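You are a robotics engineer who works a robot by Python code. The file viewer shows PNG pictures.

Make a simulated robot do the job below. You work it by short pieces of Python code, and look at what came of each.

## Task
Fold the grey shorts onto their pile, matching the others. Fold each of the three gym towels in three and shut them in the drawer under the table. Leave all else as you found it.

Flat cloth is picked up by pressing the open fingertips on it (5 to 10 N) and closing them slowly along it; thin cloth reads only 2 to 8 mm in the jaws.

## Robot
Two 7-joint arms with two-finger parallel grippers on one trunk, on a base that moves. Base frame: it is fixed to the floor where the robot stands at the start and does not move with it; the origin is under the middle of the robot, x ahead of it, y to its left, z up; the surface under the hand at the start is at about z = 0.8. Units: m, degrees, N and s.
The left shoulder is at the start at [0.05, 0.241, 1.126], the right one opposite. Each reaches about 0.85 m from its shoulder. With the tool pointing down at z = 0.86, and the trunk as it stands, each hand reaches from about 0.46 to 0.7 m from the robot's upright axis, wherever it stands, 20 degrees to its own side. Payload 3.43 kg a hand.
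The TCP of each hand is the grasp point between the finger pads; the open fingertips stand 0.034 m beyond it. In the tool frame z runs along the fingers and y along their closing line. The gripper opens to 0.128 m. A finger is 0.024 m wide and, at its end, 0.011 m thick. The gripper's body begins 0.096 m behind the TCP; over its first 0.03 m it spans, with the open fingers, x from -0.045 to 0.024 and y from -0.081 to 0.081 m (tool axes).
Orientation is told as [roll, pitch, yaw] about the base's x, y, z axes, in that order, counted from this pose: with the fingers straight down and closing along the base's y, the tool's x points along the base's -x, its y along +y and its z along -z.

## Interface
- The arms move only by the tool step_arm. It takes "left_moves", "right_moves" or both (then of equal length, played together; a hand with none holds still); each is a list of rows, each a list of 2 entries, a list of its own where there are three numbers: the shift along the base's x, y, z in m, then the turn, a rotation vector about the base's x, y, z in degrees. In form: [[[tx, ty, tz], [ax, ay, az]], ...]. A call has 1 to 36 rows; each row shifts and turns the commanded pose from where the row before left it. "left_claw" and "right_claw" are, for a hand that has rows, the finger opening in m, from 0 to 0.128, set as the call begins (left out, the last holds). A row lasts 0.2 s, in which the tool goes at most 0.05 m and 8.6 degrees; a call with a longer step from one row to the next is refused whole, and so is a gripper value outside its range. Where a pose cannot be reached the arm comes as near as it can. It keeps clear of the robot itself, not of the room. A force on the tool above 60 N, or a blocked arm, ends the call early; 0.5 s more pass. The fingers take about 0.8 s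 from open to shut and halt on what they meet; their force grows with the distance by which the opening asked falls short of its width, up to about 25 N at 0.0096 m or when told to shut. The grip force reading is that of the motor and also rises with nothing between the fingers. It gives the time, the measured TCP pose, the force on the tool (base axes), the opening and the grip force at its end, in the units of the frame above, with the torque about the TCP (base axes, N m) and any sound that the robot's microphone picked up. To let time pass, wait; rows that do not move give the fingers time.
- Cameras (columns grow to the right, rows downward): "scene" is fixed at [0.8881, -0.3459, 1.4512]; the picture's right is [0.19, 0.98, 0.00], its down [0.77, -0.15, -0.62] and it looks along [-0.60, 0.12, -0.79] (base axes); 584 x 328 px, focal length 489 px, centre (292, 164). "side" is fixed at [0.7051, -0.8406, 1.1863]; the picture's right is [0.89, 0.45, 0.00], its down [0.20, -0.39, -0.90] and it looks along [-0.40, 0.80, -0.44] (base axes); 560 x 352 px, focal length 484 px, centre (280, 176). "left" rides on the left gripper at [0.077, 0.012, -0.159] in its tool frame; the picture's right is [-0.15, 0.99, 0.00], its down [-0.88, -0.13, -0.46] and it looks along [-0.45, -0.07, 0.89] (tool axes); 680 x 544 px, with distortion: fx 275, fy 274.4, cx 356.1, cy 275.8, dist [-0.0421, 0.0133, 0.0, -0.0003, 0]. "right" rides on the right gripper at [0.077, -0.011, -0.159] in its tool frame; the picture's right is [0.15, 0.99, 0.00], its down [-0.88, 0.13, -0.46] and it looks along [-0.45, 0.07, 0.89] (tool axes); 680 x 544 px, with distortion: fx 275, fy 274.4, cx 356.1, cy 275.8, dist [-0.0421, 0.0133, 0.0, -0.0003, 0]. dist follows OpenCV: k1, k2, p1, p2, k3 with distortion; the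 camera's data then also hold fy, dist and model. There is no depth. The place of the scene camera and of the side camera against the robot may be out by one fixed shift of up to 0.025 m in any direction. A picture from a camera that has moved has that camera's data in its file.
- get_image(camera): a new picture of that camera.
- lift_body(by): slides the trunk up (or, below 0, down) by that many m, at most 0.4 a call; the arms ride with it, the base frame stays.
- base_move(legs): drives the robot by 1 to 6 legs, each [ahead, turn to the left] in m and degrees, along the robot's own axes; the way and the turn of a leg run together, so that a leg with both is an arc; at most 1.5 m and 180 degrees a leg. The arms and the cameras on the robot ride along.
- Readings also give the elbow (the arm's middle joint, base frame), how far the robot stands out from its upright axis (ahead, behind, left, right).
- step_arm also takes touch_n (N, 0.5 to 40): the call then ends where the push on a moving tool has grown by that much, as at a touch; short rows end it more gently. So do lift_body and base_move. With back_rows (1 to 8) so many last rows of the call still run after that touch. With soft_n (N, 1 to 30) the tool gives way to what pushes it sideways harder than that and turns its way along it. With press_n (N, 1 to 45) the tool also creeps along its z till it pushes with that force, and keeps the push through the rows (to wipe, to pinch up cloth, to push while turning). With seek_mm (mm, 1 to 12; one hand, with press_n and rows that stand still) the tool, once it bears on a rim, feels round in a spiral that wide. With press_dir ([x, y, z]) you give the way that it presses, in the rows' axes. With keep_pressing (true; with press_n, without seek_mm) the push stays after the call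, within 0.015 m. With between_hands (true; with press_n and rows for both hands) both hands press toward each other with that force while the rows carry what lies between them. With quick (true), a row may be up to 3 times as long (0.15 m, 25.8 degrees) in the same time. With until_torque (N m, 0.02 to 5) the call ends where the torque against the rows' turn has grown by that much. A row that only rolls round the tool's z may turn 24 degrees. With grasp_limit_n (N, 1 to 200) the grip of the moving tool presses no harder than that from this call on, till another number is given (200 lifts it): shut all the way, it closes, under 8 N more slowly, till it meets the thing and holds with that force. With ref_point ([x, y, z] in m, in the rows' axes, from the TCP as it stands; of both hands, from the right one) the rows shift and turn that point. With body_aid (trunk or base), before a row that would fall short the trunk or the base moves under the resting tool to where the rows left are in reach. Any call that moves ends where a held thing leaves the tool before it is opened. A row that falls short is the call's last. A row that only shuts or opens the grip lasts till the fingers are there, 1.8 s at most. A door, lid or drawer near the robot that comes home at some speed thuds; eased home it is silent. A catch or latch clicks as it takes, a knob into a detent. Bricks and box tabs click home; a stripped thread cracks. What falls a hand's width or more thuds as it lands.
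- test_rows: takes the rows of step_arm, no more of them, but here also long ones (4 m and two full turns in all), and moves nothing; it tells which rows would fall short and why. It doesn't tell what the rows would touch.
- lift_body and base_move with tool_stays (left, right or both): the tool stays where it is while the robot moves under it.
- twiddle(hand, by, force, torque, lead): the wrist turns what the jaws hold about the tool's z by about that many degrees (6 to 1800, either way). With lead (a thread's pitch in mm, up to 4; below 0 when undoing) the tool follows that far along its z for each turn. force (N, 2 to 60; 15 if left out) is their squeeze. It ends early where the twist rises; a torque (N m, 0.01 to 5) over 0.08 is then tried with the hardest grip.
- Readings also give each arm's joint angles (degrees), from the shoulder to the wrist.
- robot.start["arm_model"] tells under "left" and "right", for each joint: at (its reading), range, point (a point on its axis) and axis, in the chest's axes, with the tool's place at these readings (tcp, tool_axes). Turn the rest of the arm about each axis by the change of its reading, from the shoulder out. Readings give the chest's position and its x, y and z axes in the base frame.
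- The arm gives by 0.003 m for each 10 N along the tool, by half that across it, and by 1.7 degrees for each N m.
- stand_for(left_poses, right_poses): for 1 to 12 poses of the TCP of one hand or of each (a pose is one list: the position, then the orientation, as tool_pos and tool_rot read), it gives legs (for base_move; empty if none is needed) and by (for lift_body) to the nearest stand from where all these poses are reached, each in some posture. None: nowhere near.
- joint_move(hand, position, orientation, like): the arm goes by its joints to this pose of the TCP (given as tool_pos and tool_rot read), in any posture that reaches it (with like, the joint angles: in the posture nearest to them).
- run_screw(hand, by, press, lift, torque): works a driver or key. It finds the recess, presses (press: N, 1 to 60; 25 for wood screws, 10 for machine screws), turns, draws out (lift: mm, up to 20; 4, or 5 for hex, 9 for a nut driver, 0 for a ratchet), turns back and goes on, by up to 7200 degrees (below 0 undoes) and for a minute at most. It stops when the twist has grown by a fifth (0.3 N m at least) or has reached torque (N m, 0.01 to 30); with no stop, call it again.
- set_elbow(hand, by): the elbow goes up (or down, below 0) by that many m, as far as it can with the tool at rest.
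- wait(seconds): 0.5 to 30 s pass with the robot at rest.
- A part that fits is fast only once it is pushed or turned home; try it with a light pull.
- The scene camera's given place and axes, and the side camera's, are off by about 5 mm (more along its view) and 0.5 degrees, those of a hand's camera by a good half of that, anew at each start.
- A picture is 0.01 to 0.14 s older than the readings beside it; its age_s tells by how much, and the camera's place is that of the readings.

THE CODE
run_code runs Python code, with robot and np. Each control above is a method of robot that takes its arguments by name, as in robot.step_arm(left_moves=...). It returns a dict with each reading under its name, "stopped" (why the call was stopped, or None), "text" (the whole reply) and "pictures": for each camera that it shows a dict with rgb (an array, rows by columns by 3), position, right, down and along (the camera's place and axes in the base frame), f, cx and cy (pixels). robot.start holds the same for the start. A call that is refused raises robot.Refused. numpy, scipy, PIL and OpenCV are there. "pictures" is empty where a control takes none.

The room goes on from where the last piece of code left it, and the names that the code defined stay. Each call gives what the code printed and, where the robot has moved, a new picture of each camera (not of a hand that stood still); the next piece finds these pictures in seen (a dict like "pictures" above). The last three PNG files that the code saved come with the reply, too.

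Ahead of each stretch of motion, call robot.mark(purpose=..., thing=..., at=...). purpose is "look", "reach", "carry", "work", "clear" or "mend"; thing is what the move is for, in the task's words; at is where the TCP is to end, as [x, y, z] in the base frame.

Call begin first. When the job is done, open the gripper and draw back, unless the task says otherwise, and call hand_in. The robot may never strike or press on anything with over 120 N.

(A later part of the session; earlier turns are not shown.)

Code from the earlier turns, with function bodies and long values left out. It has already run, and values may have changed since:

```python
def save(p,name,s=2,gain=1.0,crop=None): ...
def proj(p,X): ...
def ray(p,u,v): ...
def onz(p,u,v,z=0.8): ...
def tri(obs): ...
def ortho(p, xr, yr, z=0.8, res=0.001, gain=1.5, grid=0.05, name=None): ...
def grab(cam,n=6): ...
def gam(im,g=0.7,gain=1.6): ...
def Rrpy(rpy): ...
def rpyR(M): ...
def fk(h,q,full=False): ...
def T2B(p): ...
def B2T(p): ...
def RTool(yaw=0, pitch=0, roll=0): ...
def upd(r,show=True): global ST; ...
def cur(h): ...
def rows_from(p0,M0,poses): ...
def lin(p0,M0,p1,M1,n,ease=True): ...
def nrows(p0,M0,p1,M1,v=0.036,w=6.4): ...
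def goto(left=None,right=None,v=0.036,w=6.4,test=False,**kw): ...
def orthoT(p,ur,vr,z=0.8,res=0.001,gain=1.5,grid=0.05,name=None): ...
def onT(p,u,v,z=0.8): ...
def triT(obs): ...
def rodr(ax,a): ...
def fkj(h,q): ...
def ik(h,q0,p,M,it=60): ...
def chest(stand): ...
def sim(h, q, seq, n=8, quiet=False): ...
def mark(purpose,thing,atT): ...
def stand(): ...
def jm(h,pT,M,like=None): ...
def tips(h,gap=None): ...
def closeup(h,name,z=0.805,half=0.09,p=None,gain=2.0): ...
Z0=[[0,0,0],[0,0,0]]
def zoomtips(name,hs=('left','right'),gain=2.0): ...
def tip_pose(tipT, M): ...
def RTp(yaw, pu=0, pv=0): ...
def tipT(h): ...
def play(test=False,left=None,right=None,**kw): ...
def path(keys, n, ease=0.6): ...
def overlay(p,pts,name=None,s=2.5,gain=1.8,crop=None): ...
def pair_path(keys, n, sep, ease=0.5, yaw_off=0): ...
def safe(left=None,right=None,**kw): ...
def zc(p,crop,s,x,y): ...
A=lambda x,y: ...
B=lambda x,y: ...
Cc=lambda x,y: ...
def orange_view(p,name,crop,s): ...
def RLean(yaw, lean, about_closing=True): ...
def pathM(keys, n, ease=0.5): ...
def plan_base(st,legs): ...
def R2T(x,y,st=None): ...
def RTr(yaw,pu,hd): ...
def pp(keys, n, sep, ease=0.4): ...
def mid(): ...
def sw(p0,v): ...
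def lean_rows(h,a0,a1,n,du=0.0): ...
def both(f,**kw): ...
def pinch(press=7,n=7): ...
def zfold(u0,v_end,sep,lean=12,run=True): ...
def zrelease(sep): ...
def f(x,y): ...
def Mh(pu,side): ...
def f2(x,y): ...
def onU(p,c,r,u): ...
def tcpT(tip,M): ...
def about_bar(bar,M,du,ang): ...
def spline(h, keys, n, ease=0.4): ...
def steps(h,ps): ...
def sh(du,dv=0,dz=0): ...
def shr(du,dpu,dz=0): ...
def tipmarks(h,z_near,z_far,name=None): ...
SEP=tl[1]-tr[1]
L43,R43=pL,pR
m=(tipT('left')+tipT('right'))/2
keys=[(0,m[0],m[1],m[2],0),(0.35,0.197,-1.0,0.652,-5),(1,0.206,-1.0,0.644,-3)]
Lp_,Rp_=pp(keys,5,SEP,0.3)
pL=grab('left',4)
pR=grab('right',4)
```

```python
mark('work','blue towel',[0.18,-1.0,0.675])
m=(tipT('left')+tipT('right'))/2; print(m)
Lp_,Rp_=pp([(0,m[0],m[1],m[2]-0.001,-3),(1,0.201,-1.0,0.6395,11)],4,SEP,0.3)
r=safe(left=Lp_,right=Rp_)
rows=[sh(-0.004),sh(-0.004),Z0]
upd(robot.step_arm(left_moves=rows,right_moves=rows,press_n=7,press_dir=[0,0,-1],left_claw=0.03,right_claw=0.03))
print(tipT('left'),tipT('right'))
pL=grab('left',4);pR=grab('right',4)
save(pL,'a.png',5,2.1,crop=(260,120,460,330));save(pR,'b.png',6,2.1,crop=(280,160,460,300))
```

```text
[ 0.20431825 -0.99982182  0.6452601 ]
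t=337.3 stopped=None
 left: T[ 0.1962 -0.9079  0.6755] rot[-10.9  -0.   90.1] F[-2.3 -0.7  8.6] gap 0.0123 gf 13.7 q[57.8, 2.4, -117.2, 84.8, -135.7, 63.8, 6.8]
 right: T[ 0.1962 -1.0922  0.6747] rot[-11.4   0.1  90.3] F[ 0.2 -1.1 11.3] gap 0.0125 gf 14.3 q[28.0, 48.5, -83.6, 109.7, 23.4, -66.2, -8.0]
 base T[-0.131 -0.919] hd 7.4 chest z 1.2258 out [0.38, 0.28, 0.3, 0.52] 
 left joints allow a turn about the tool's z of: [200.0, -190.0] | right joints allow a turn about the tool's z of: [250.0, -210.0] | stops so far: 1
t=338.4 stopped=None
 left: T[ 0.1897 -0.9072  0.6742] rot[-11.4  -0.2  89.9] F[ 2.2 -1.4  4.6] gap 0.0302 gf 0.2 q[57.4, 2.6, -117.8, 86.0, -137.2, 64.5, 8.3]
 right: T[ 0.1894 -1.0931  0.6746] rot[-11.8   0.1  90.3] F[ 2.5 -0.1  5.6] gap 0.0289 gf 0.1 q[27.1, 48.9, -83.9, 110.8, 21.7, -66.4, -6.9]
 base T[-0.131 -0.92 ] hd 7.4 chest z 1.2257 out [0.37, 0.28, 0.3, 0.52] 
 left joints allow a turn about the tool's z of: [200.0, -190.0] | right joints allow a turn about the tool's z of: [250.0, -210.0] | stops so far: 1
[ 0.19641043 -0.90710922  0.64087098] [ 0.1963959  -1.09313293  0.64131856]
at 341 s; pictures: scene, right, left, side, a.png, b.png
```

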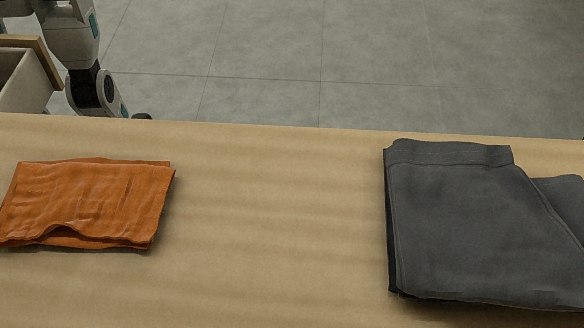

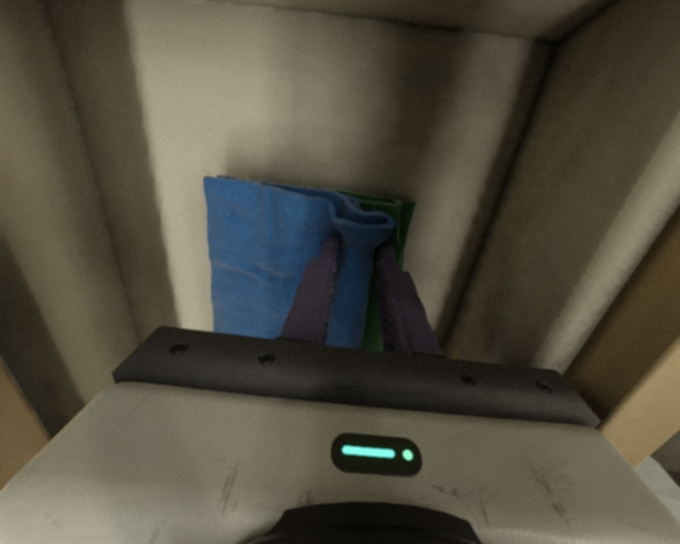

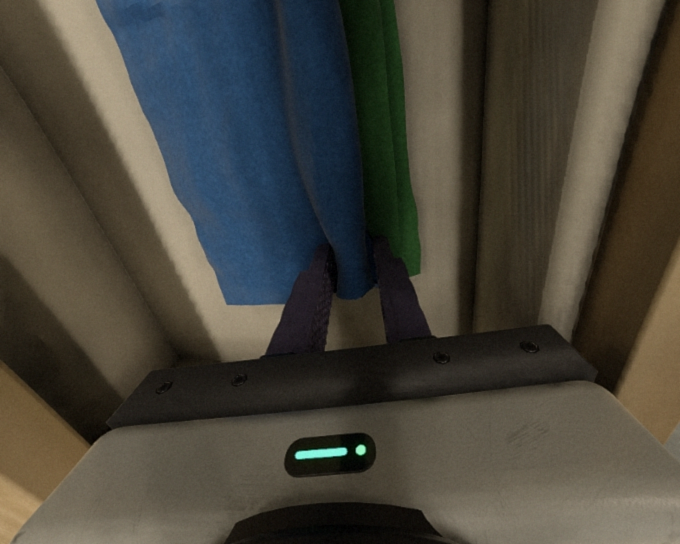

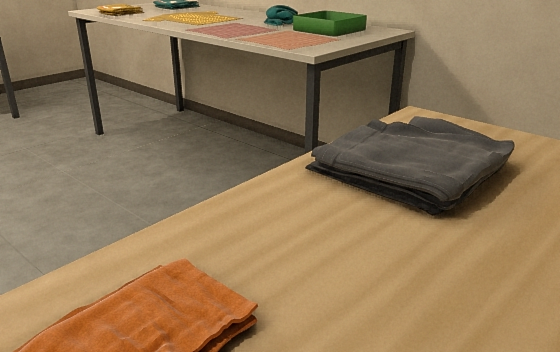

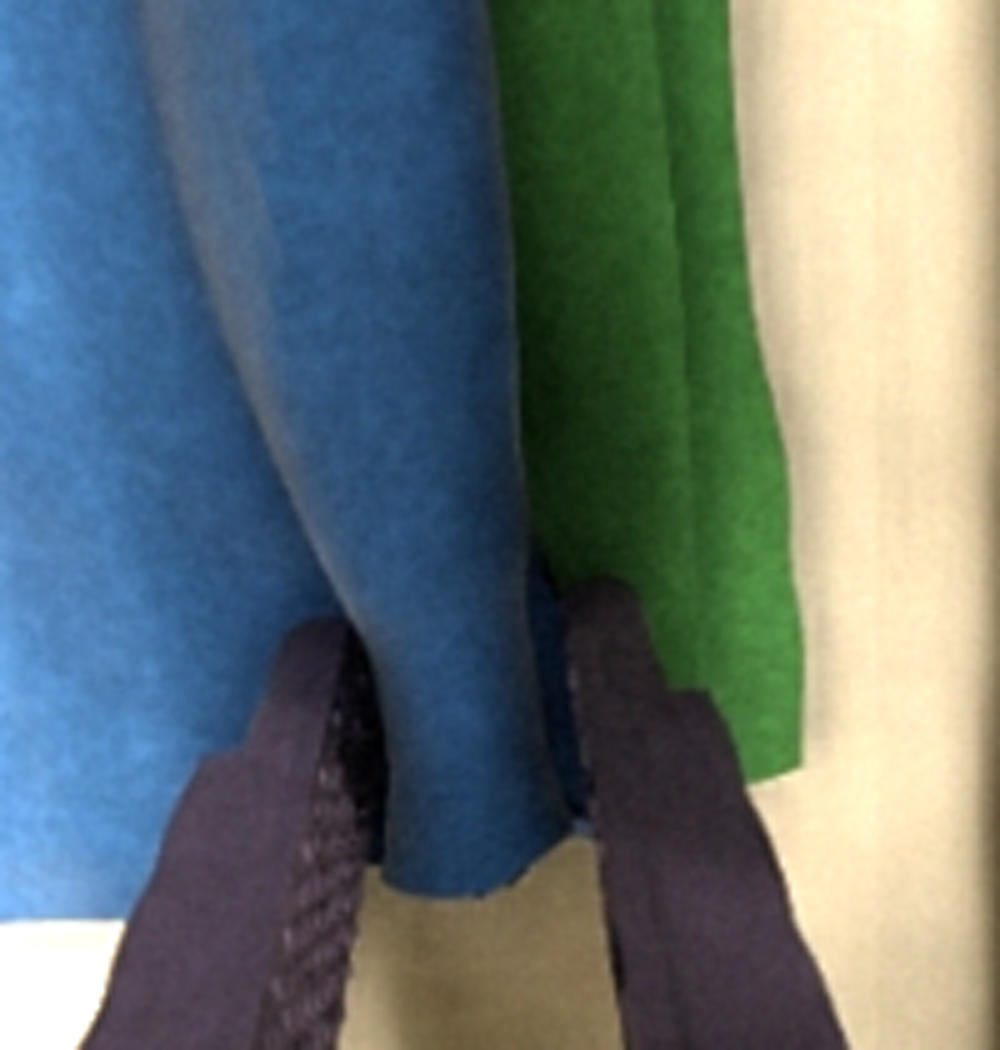

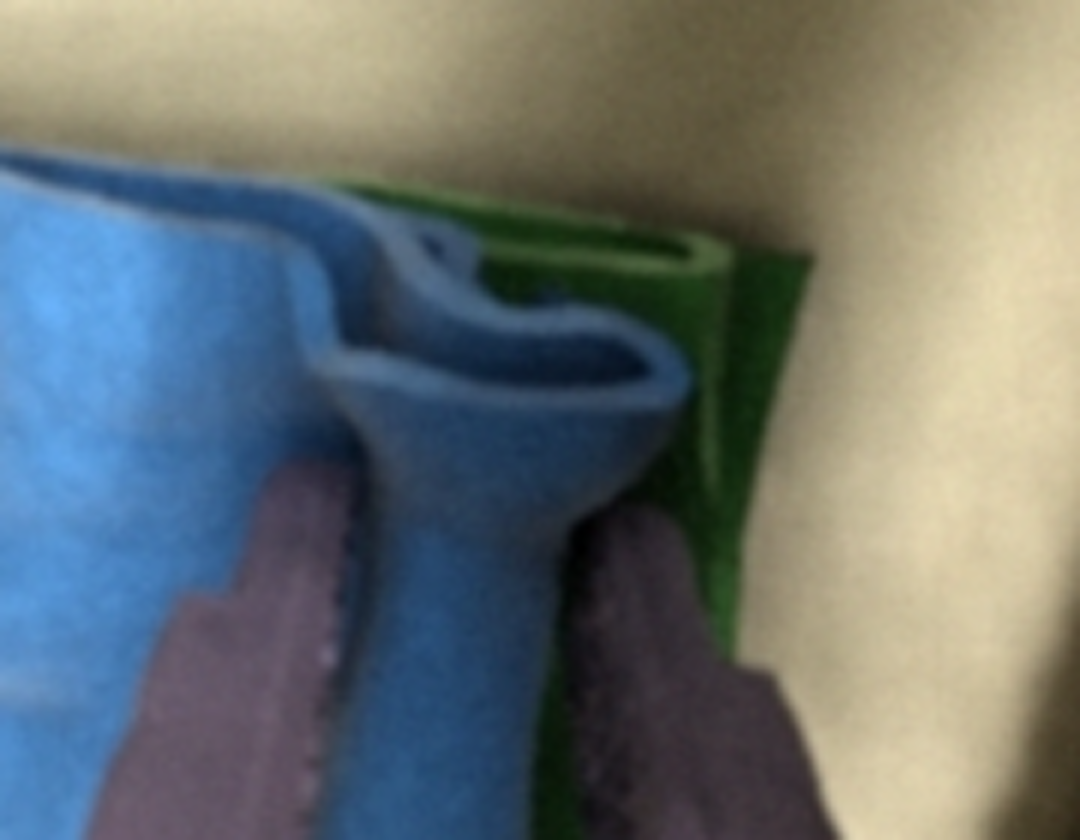

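```python
mark('mend','blue towel',[0.21,-1.0,0.677])
m=(tipT('left')+tipT('right'))/2
Lp_,Rp_=pp([(0,m[0],m[1],m[2],11.5),(1,0.1955,-1.0,0.656,7)],2,SEP,0.0)
r=safe(left=Lp_,right=Rp_)
Lp_,Rp_=pp([(0,0.1955,-1.0,0.656,7),(0.4,0.199,-1.0,0.658,4),(1,0.212,-1.0,0.659,0)],4,SEP,0.0)
r=safe(left=Lp_,right=Rp_,left_claw=0.07,right_claw=0.07)
pL=grab('left',4);pR=grab('right',4); L45,R45=pL,pR
save(pL,'a.png',3.5,2.1,crop=(220,0,480,330));save(pR,'b.png',6,2.1,crop=(280,160,460,340))
```

```text
t=342.4 stopped=None
 left: T[ 0.1897 -0.906   0.6874] rot[-6.7  0.1 90.2] F[-1.4 -0.2 -0.8] gap 0.0296 gf 0.3 q[59.3, 3.5, -115.4, 86.4, -129.8, 64.7, 3.3]
 right: T[ 0.1898 -1.0932  0.6871] rot[-6.4  0.3 90. ] F[ 1.3 -0.3  0.1] gap 0.0296 gf 0.4 q[30.1, 49.2, -82.6, 111.1, 31.6, -69.0, -11.3]
 base T[-0.131 -0.919] hd 7.4 chest z 1.2258 out [0.38, 0.28, 0.3, 0.53] 
 left joints allow a turn about the tool's z of: [190.0, -200.0] | right joints allow a turn about the tool's z of: [250.0, -200.0] | stops so far: 1
t=343.6 stopped=None
 left: T[ 0.2119 -0.9076  0.6931] rot[ 0.1 -0.1 90.2] F[-1.3  1.2 -0.7] gap 0.0695 gf 0.0 q[60.4, 1.9, -111.4, 77.8, -117.0, 64.7, -9.5]
 right: T[ 0.2123 -1.0932  0.693 ] rot[-0.1 -0.2 89.9] F[-0.1  0.7  0. ] gap 0.0695 gf 0.1 q[34.7, 47.7, -80.3, 105.3, 44.8, -69.9, -19.8]
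 base T[-0.131 -0.919] hd 7.4 chest z 1.2258 out [0.41, 0.28, 0.3, 0.52] 
 left joints allow a turn about the tool's z of: [170.0, -210.0] | right joints allow a turn about the tool's z of: [250.0, -180.0] | stops so far: 1
at 344 s; pictures: scene, right, left, side, a.png, b.png
```

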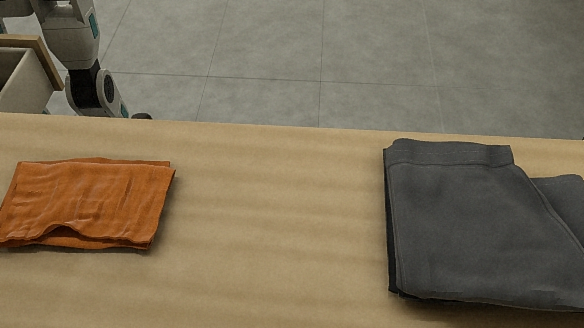

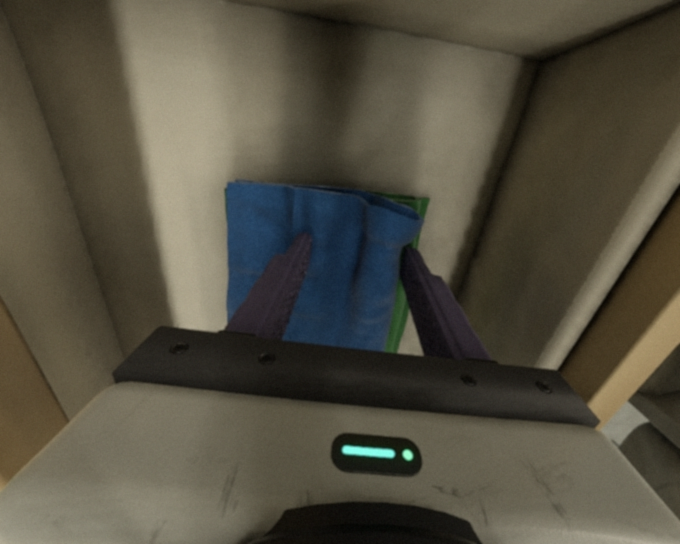

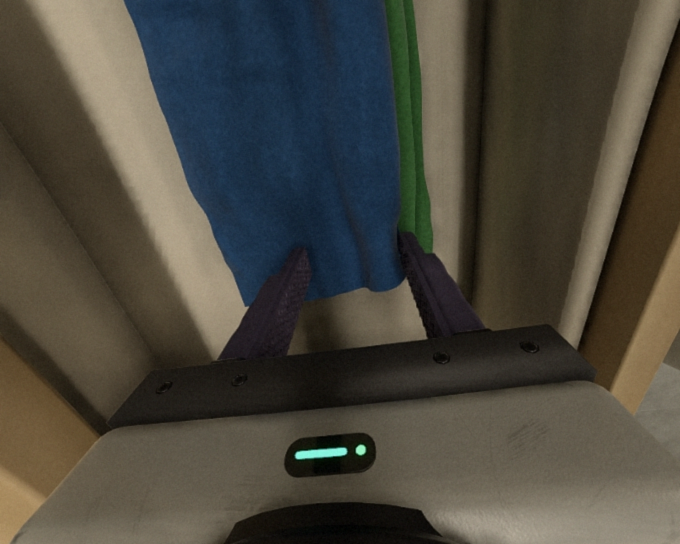

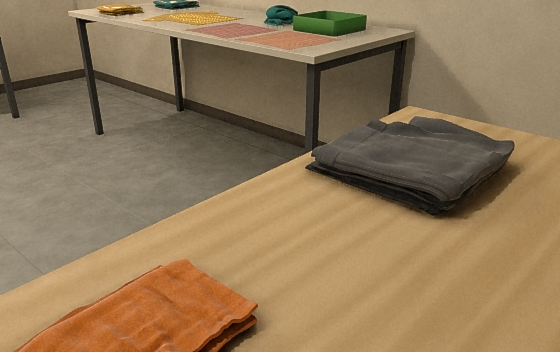

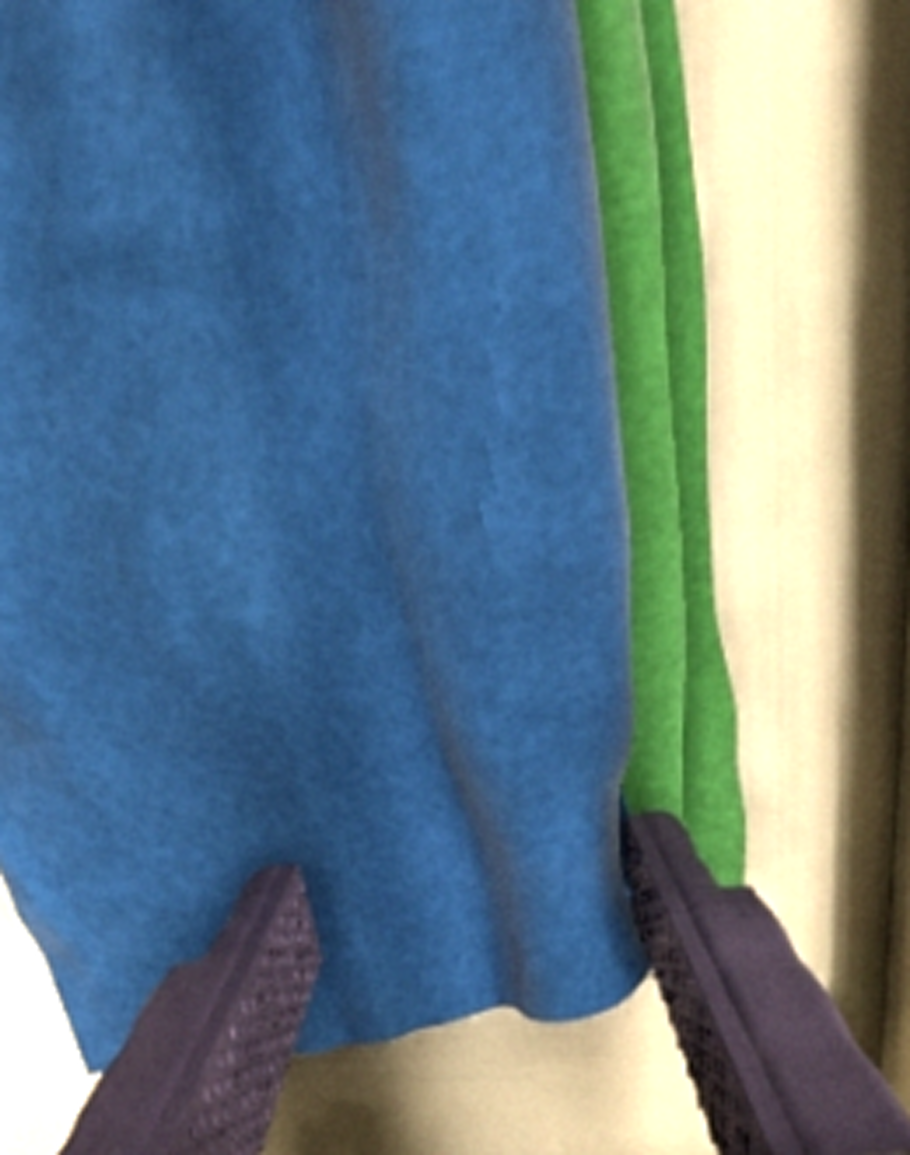

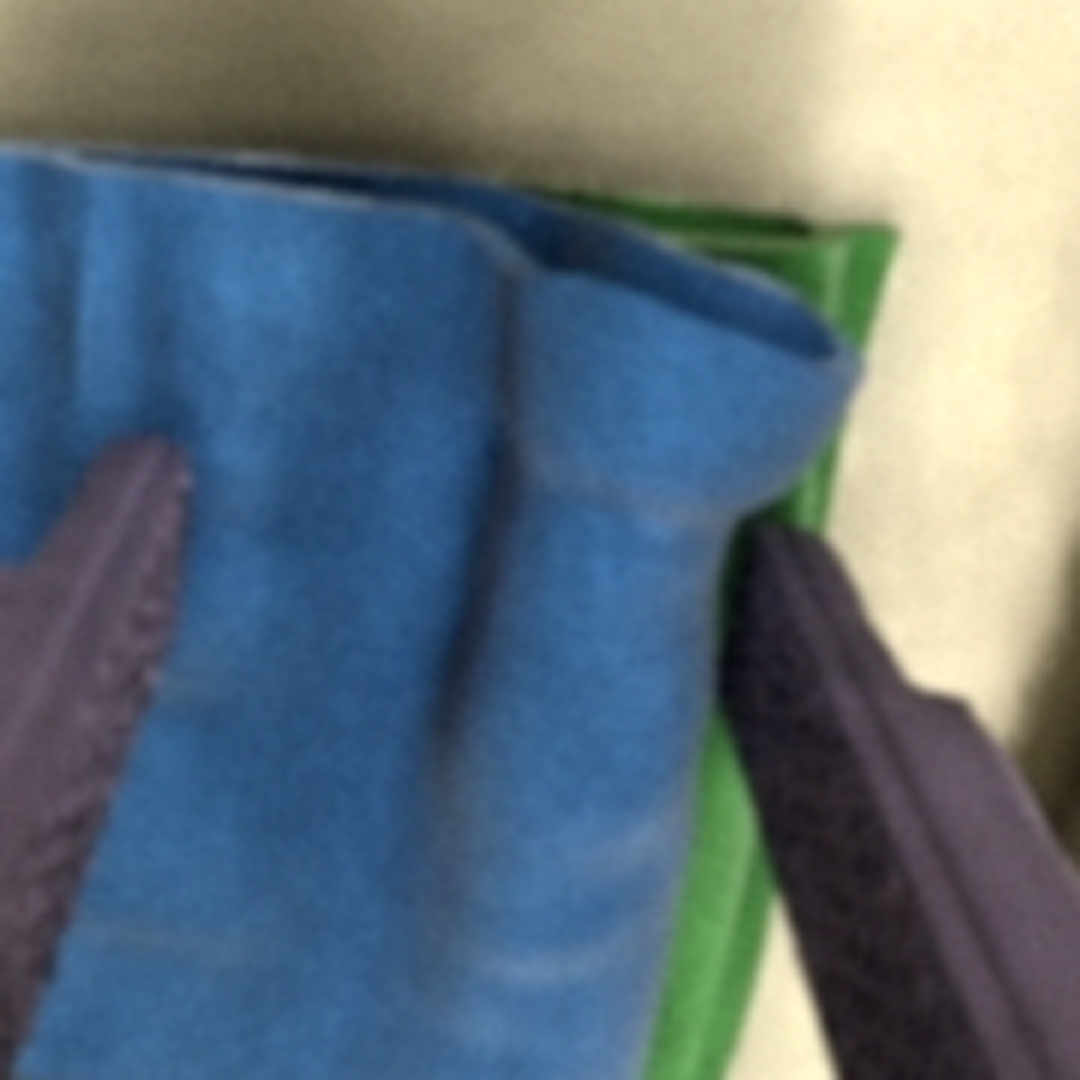

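```python
m=(tipT('left')+tipT('right'))/2
Lp_,Rp_=pp([(0,m[0],m[1],m[2],0),(0.5,0.228,-1.0,0.661,-2),(1,0.243,-1.0,0.655,-3)],5,SEP,0.2)
r=safe(left=Lp_,right=Rp_)
pL=grab('left',4);pR=grab('right',4); L46,R46=pL,pR
print(tipT('left'),tipT('right'))
save(pL,'a.png',3.5,2.1,crop=(220,0,480,330));save(pR,'b.png',6,2.1,crop=(300,160,480,340))
```

```text
t=345.2 stopped=None
 left: T[ 0.2448 -0.9071  0.6889] rot[ 2.8  0.  90.1] F[-0.2  1.   1.2] gap 0.0697 gf 0.3 q[60.1, -0.9, -108.7, 66.5, -110.0, 64.4, -20.8]
 right: T[ 0.2447 -1.0927  0.6895] rot[ 2.6  0.  90. ] F[0.  0.  1.1] gap 0.0695 gf 0.1 q[38.0, 44.3, -78.8, 96.8, 51.9, -70.6, -27.0]
 base T[-0.131 -0.919] hd 7.4 chest z 1.2258 out [0.45, 0.28, 0.3, 0.51] 
 left joints allow a turn about the tool's z of: [150.0, -220.0] | right joints allow a turn about the tool's z of: [250.0, -160.0] | stops so far: 1
[ 0.24311141 -0.90707292  0.65494059] [ 0.24312544 -1.092723    0.655535  ]
at 345 s; pictures: scene, right, left, side, a.png, b.png
```

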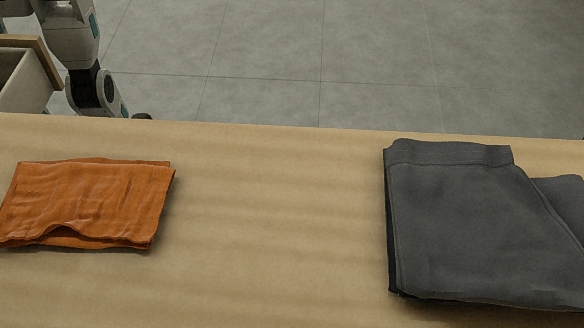

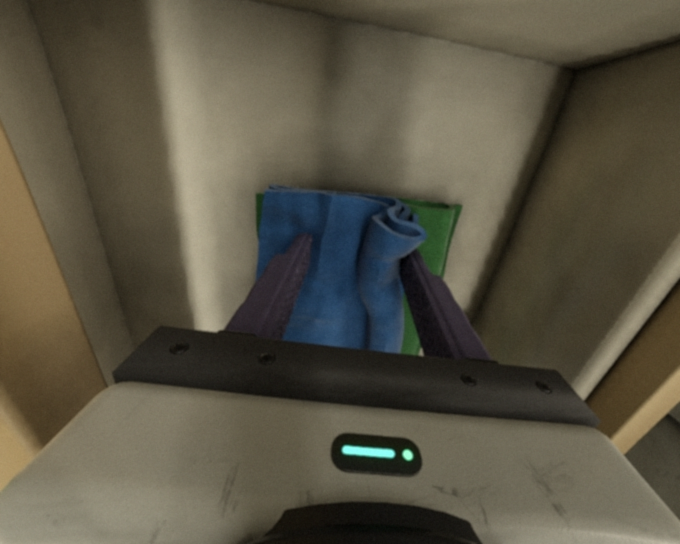

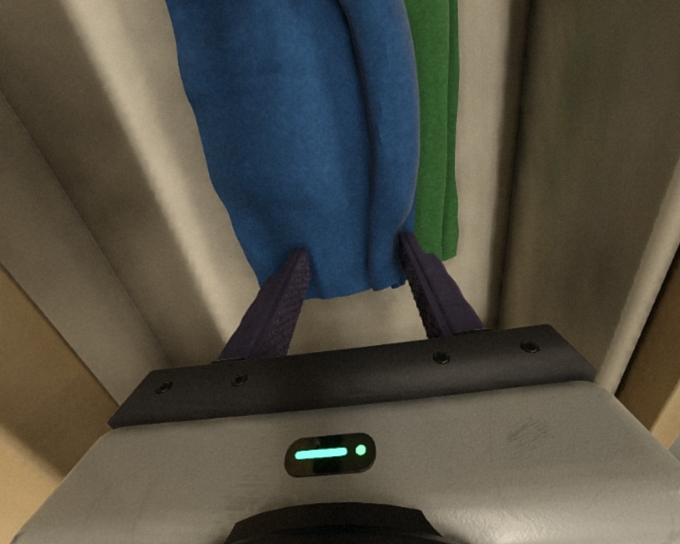

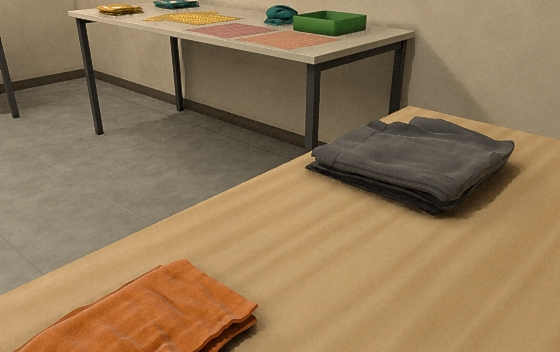

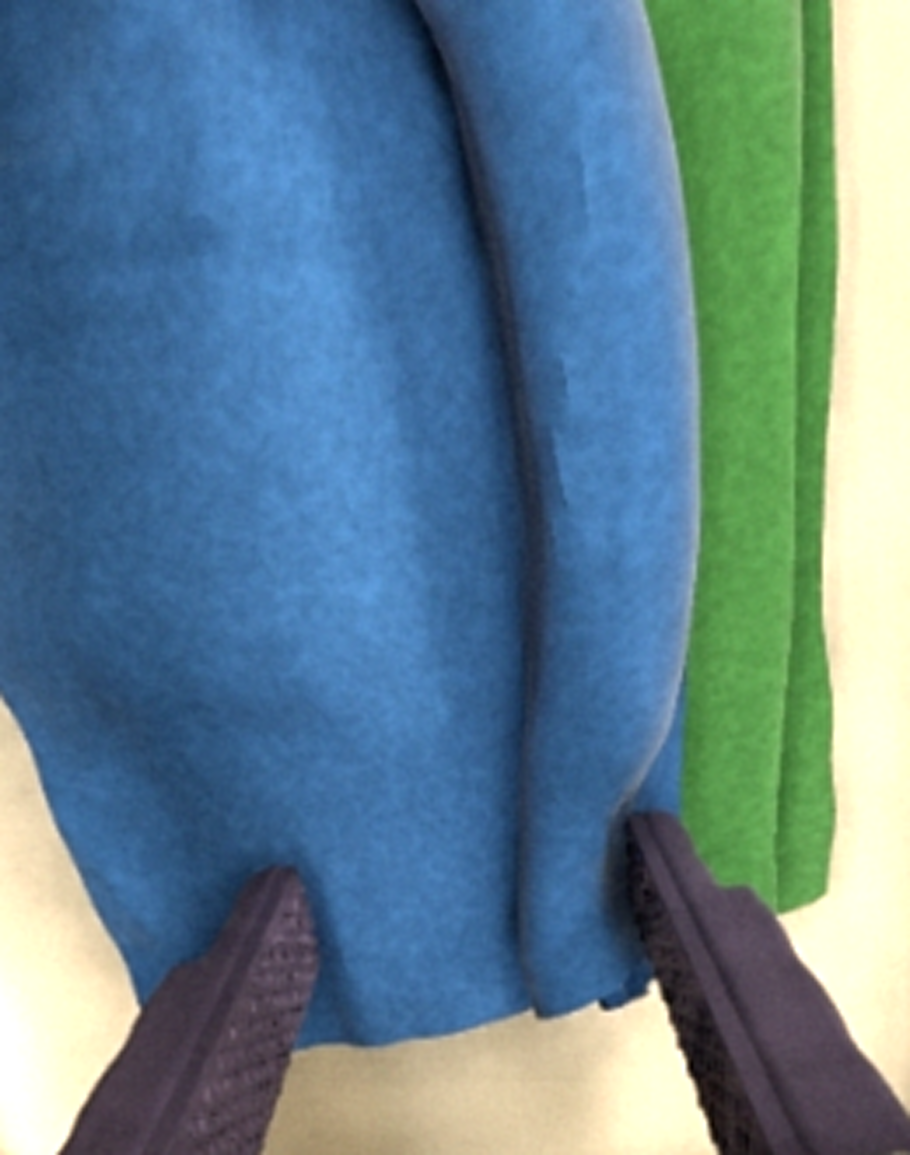

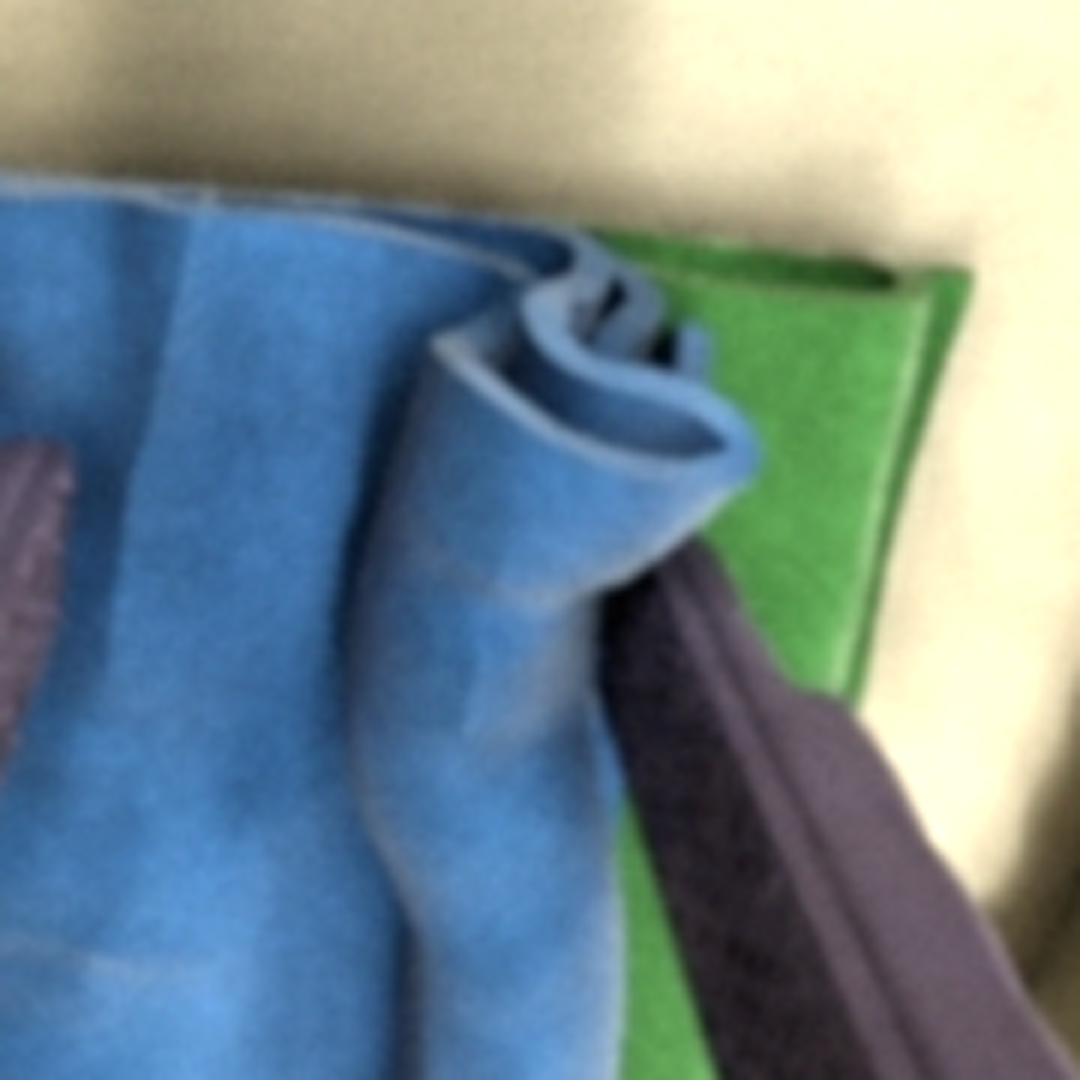

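```python
m=(tipT('left')+tipT('right'))/2
Lp_,Rp_=pp([(0,m[0],m[1],m[2],-3),(1,0.244,-1.0,0.646,6.5)],4,SEP,0.2)
r=safe(left=Lp_,right=Rp_)
upd(robot.step_arm(left_moves=[Z0]*7,right_moves=[Z0]*7,press_n=7,press_dir=[0,0,-1]))
pL=grab('left',4);pR=grab('right',4)
print(tipT('left'),tipT('right'))
save(pL,'a.png',3.5,2.1,crop=(220,0,480,330));save(pR,'b.png',6,2.1,crop=(300,160,480,340))
```

```text
t=346.5 stopped=None
 left: T[ 0.2403 -0.9073  0.6822] rot[-6.  0. 90.] F[-3.6  1.9  6.9] gap 0.0697 gf 0.3 q[60.1, 0.7, -113.1, 74.5, -122.8, 61.3, -7.7]
 right: T[ 0.2393 -1.0931  0.6802] rot[-6.3 -0.1 89.9] F[ 0.8 -0.6  2.3] gap 0.0695 gf 0.1 q[33.8, 46.3, -80.3, 102.2, 37.9, -66.3, -18.4]
 base T[-0.131 -0.919] hd 7.5 chest z 1.2259 out [0.43, 0.28, 0.3, 0.52] 
 left joints allow a turn about the tool's z of: [170.0, -210.0] | right joints allow a turn about the tool's z of: [250.0, -190.0] | stops so far: 1
t=348.3 stopped=None
 left: T[ 0.2396 -0.9072  0.6822] rot[-6.2  0.1 89.9] F[-3.1  1.1  6.8] gap 0.0697 gf 0.3 q[60.1, 0.9, -113.2, 74.9, -123.1, 61.2, -7.3]
 right: T[ 0.2394 -1.093   0.6763] rot[-6.3  0.  89.9] F[ 0.5 -1.7  6.6] gap 0.0695 gf 0.2 q[33.5, 45.9, -80.4, 101.4, 37.7, -65.9, -18.5]
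 base T[-0.131 -0.919] hd 7.4 chest z 1.2258 out [0.43, 0.28, 0.3, 0.52] 
 left joints allow a turn about the tool's z of: [170.0, -210.0] | right joints allow a turn about the tool's z of: [250.0, -190.0] | stops so far: 1
[ 0.2433034  -0.9072526   0.64839892] [ 0.24309008 -1.0929943   0.64250533]
at 348 s; pictures: scene, right, left, side, a.png, b.png
```

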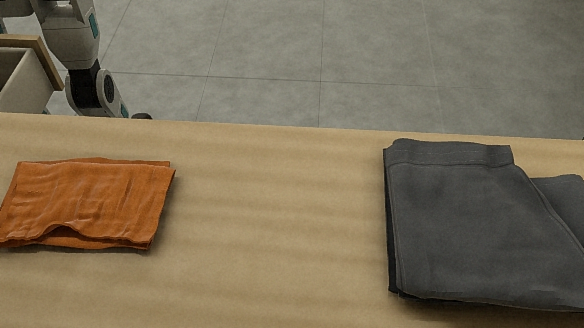

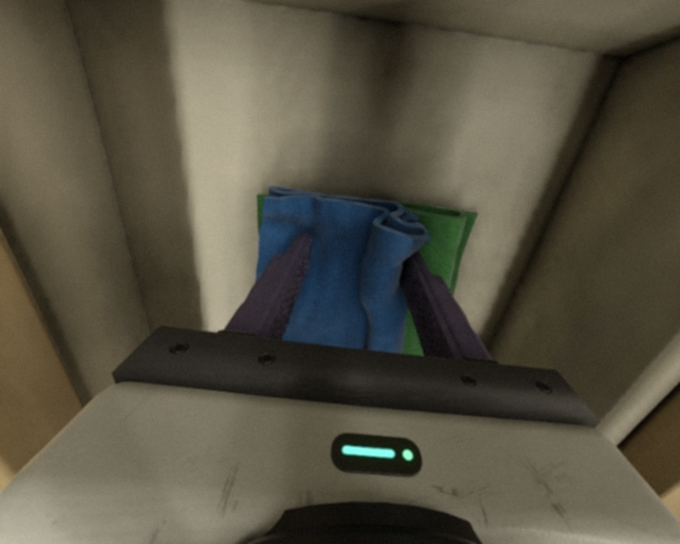

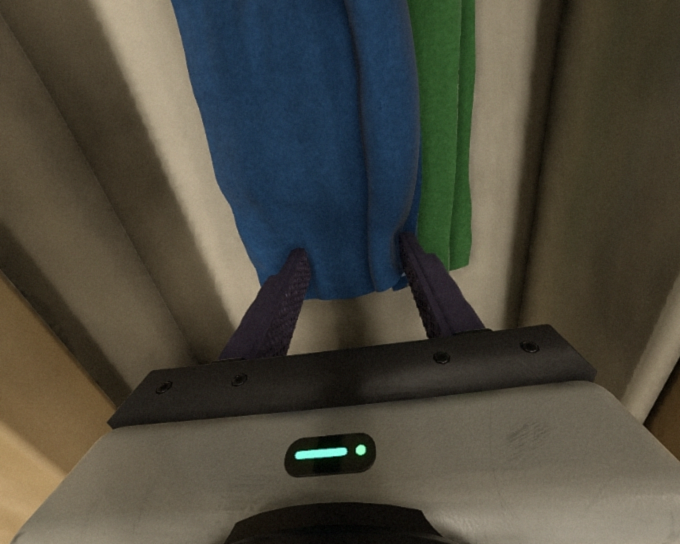

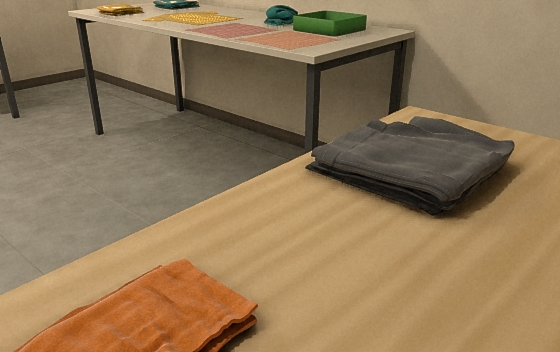

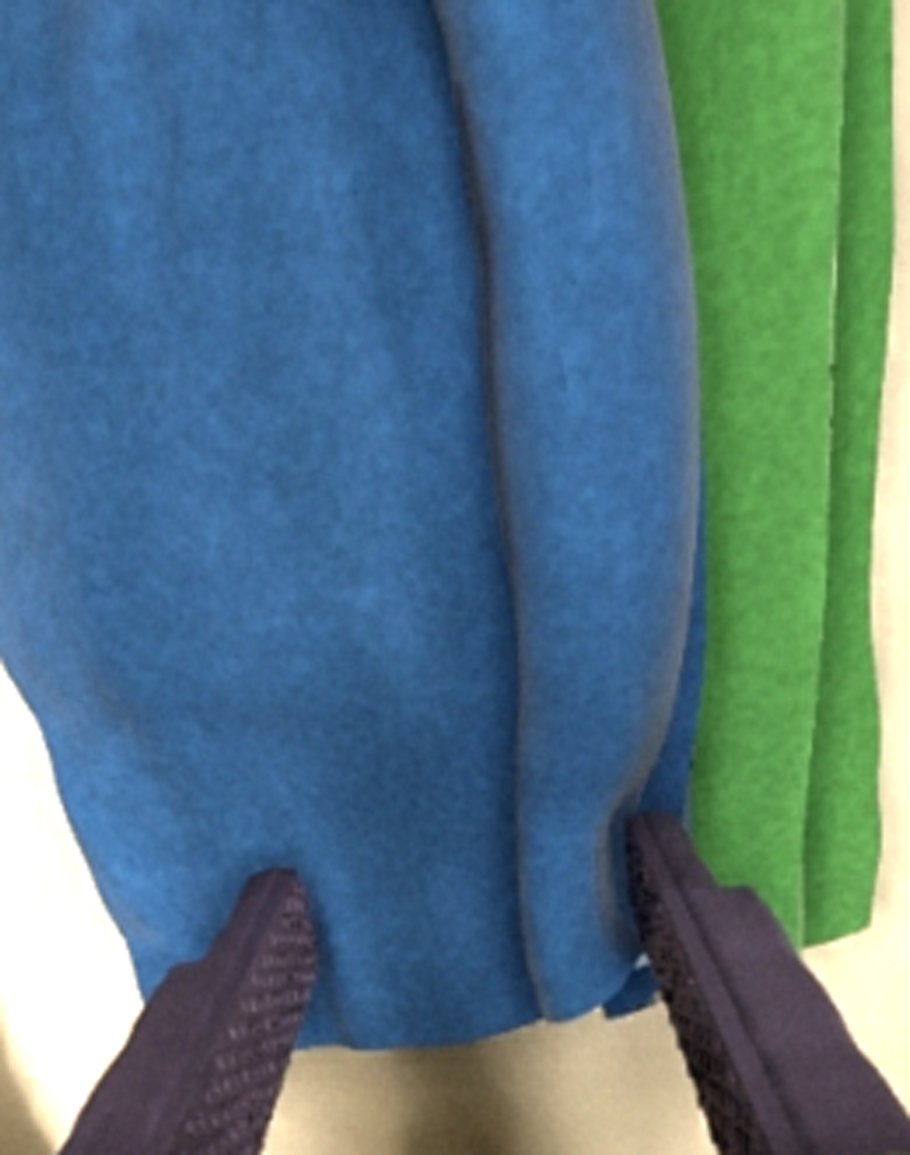

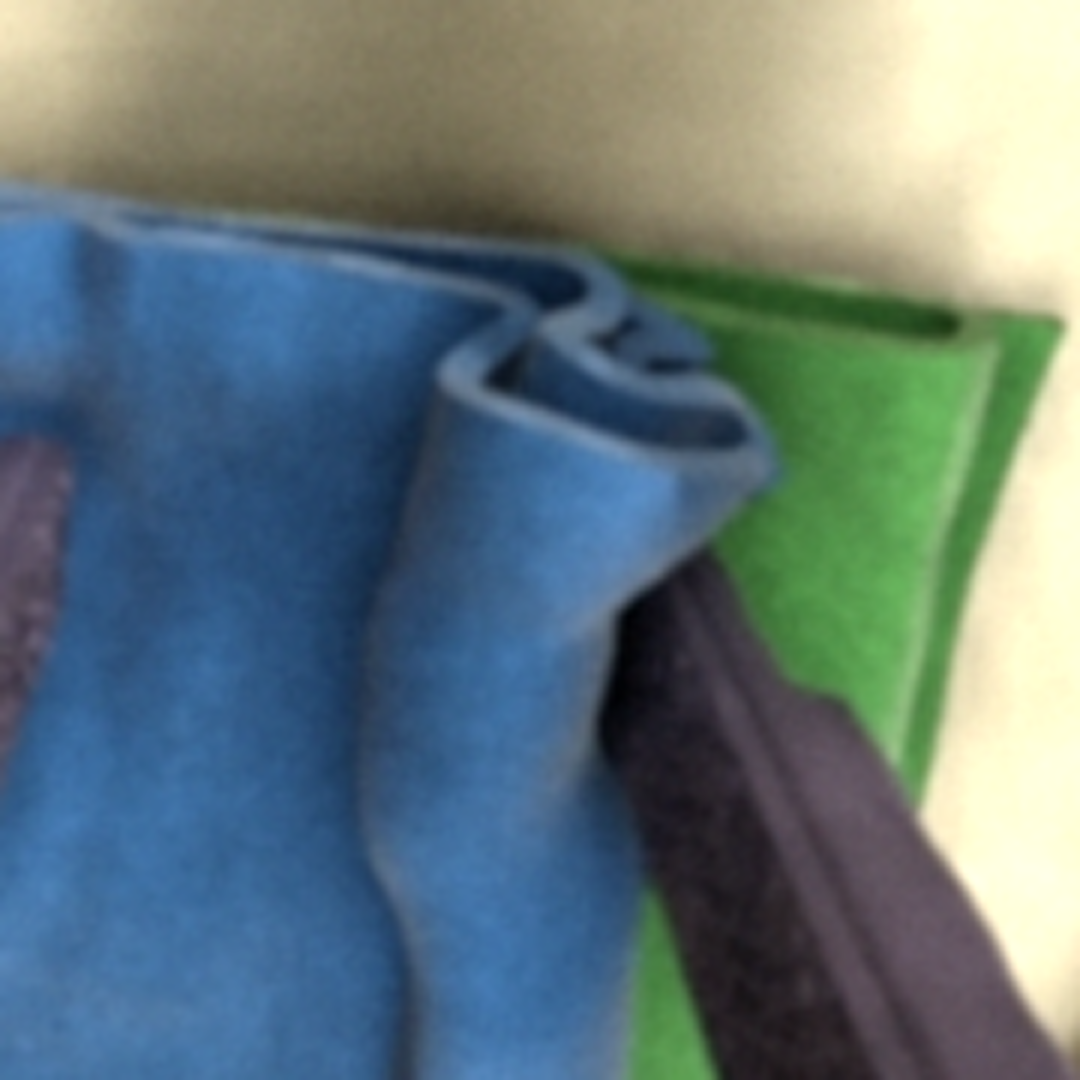

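```python
rl=[shr(0.0012,-2.2,-0.0015)]*2+[Z0]; rr=[shr(0.0007,-1.2,-0.0008)]*2+[Z0]
upd(robot.step_arm(left_moves=rl,right_moves=rr,press_n=7,press_dir=[0,0,-1]))
rows=[sh(-0.006),sh(-0.006),Z0]
upd(robot.step_arm(left_moves=rows,right_moves=rows,press_n=7,press_dir=[0,0,-1],left_claw=0.094,right_claw=0.094))
pL=grab('left',4);pR=grab('right',4)
print(tipT('left'),tipT('right'))
save(pL,'a.png',3.5,2.1,crop=(220,0,500,330));save(pR,'b.png',4.5,2.1,crop=(230,160,490,350))
```

```text
t=349.2 stopped=None
 left: T[ 0.2424 -0.907   0.6806] rot[-1.8  0.1 89.9] F[-2.1  0.8  7.1] gap 0.0697 gf 0.5 q[59.7, -0.1, -111.3, 70.1, -116.5, 61.7, -14.4]
 right: T[ 0.241  -1.0929  0.6759] rot[-4.1  0.2 89.8] F[-0.7 -0.6  5.4] gap 0.0695 gf 0.2 q[34.5, 45.1, -80.1, 99.7, 41.1, -66.7, -20.6]
 base T[-0.131 -0.919] hd 7.4 chest z 1.2258 out [0.44, 0.28, 0.3, 0.51] 
 left joints allow a turn about the tool's z of: [160.0, -210.0] | right joints allow a turn about the tool's z of: [250.0, -180.0] | stops so far: 1
t=350.0 stopped=None
 left: T[ 0.2324 -0.9065  0.678 ] rot[-2.3  0.1 90. ] F[ 1.  -0.   0.4] gap 0.094 gf 1.0 q[59.4, 0.6, -112.1, 72.5, -118.4, 61.6, -11.7]
 right: T[ 0.2316 -1.0932  0.6746] rot[-4.4  0.2 89.9] F[ 4.3 -0.2  3.8] gap 0.0933 gf 0.2 q[33.5, 45.8, -80.4, 101.3, 39.4, -66.7, -19.2]
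 base T[-0.131 -0.92 ] hd 7.5 chest z 1.2258 out [0.43, 0.28, 0.3, 0.52] 
 left joints allow a turn about the tool's z of: [160.0, -210.0] | right joints allow a turn about the tool's z of: [250.0, -190.0] | stops so far: 1
[ 0.23378348 -0.90655982  0.64402744] [ 0.23425618 -1.09328007  0.64070041]
at 350 s; pictures: scene, right, left, side, a.png, b.png
```

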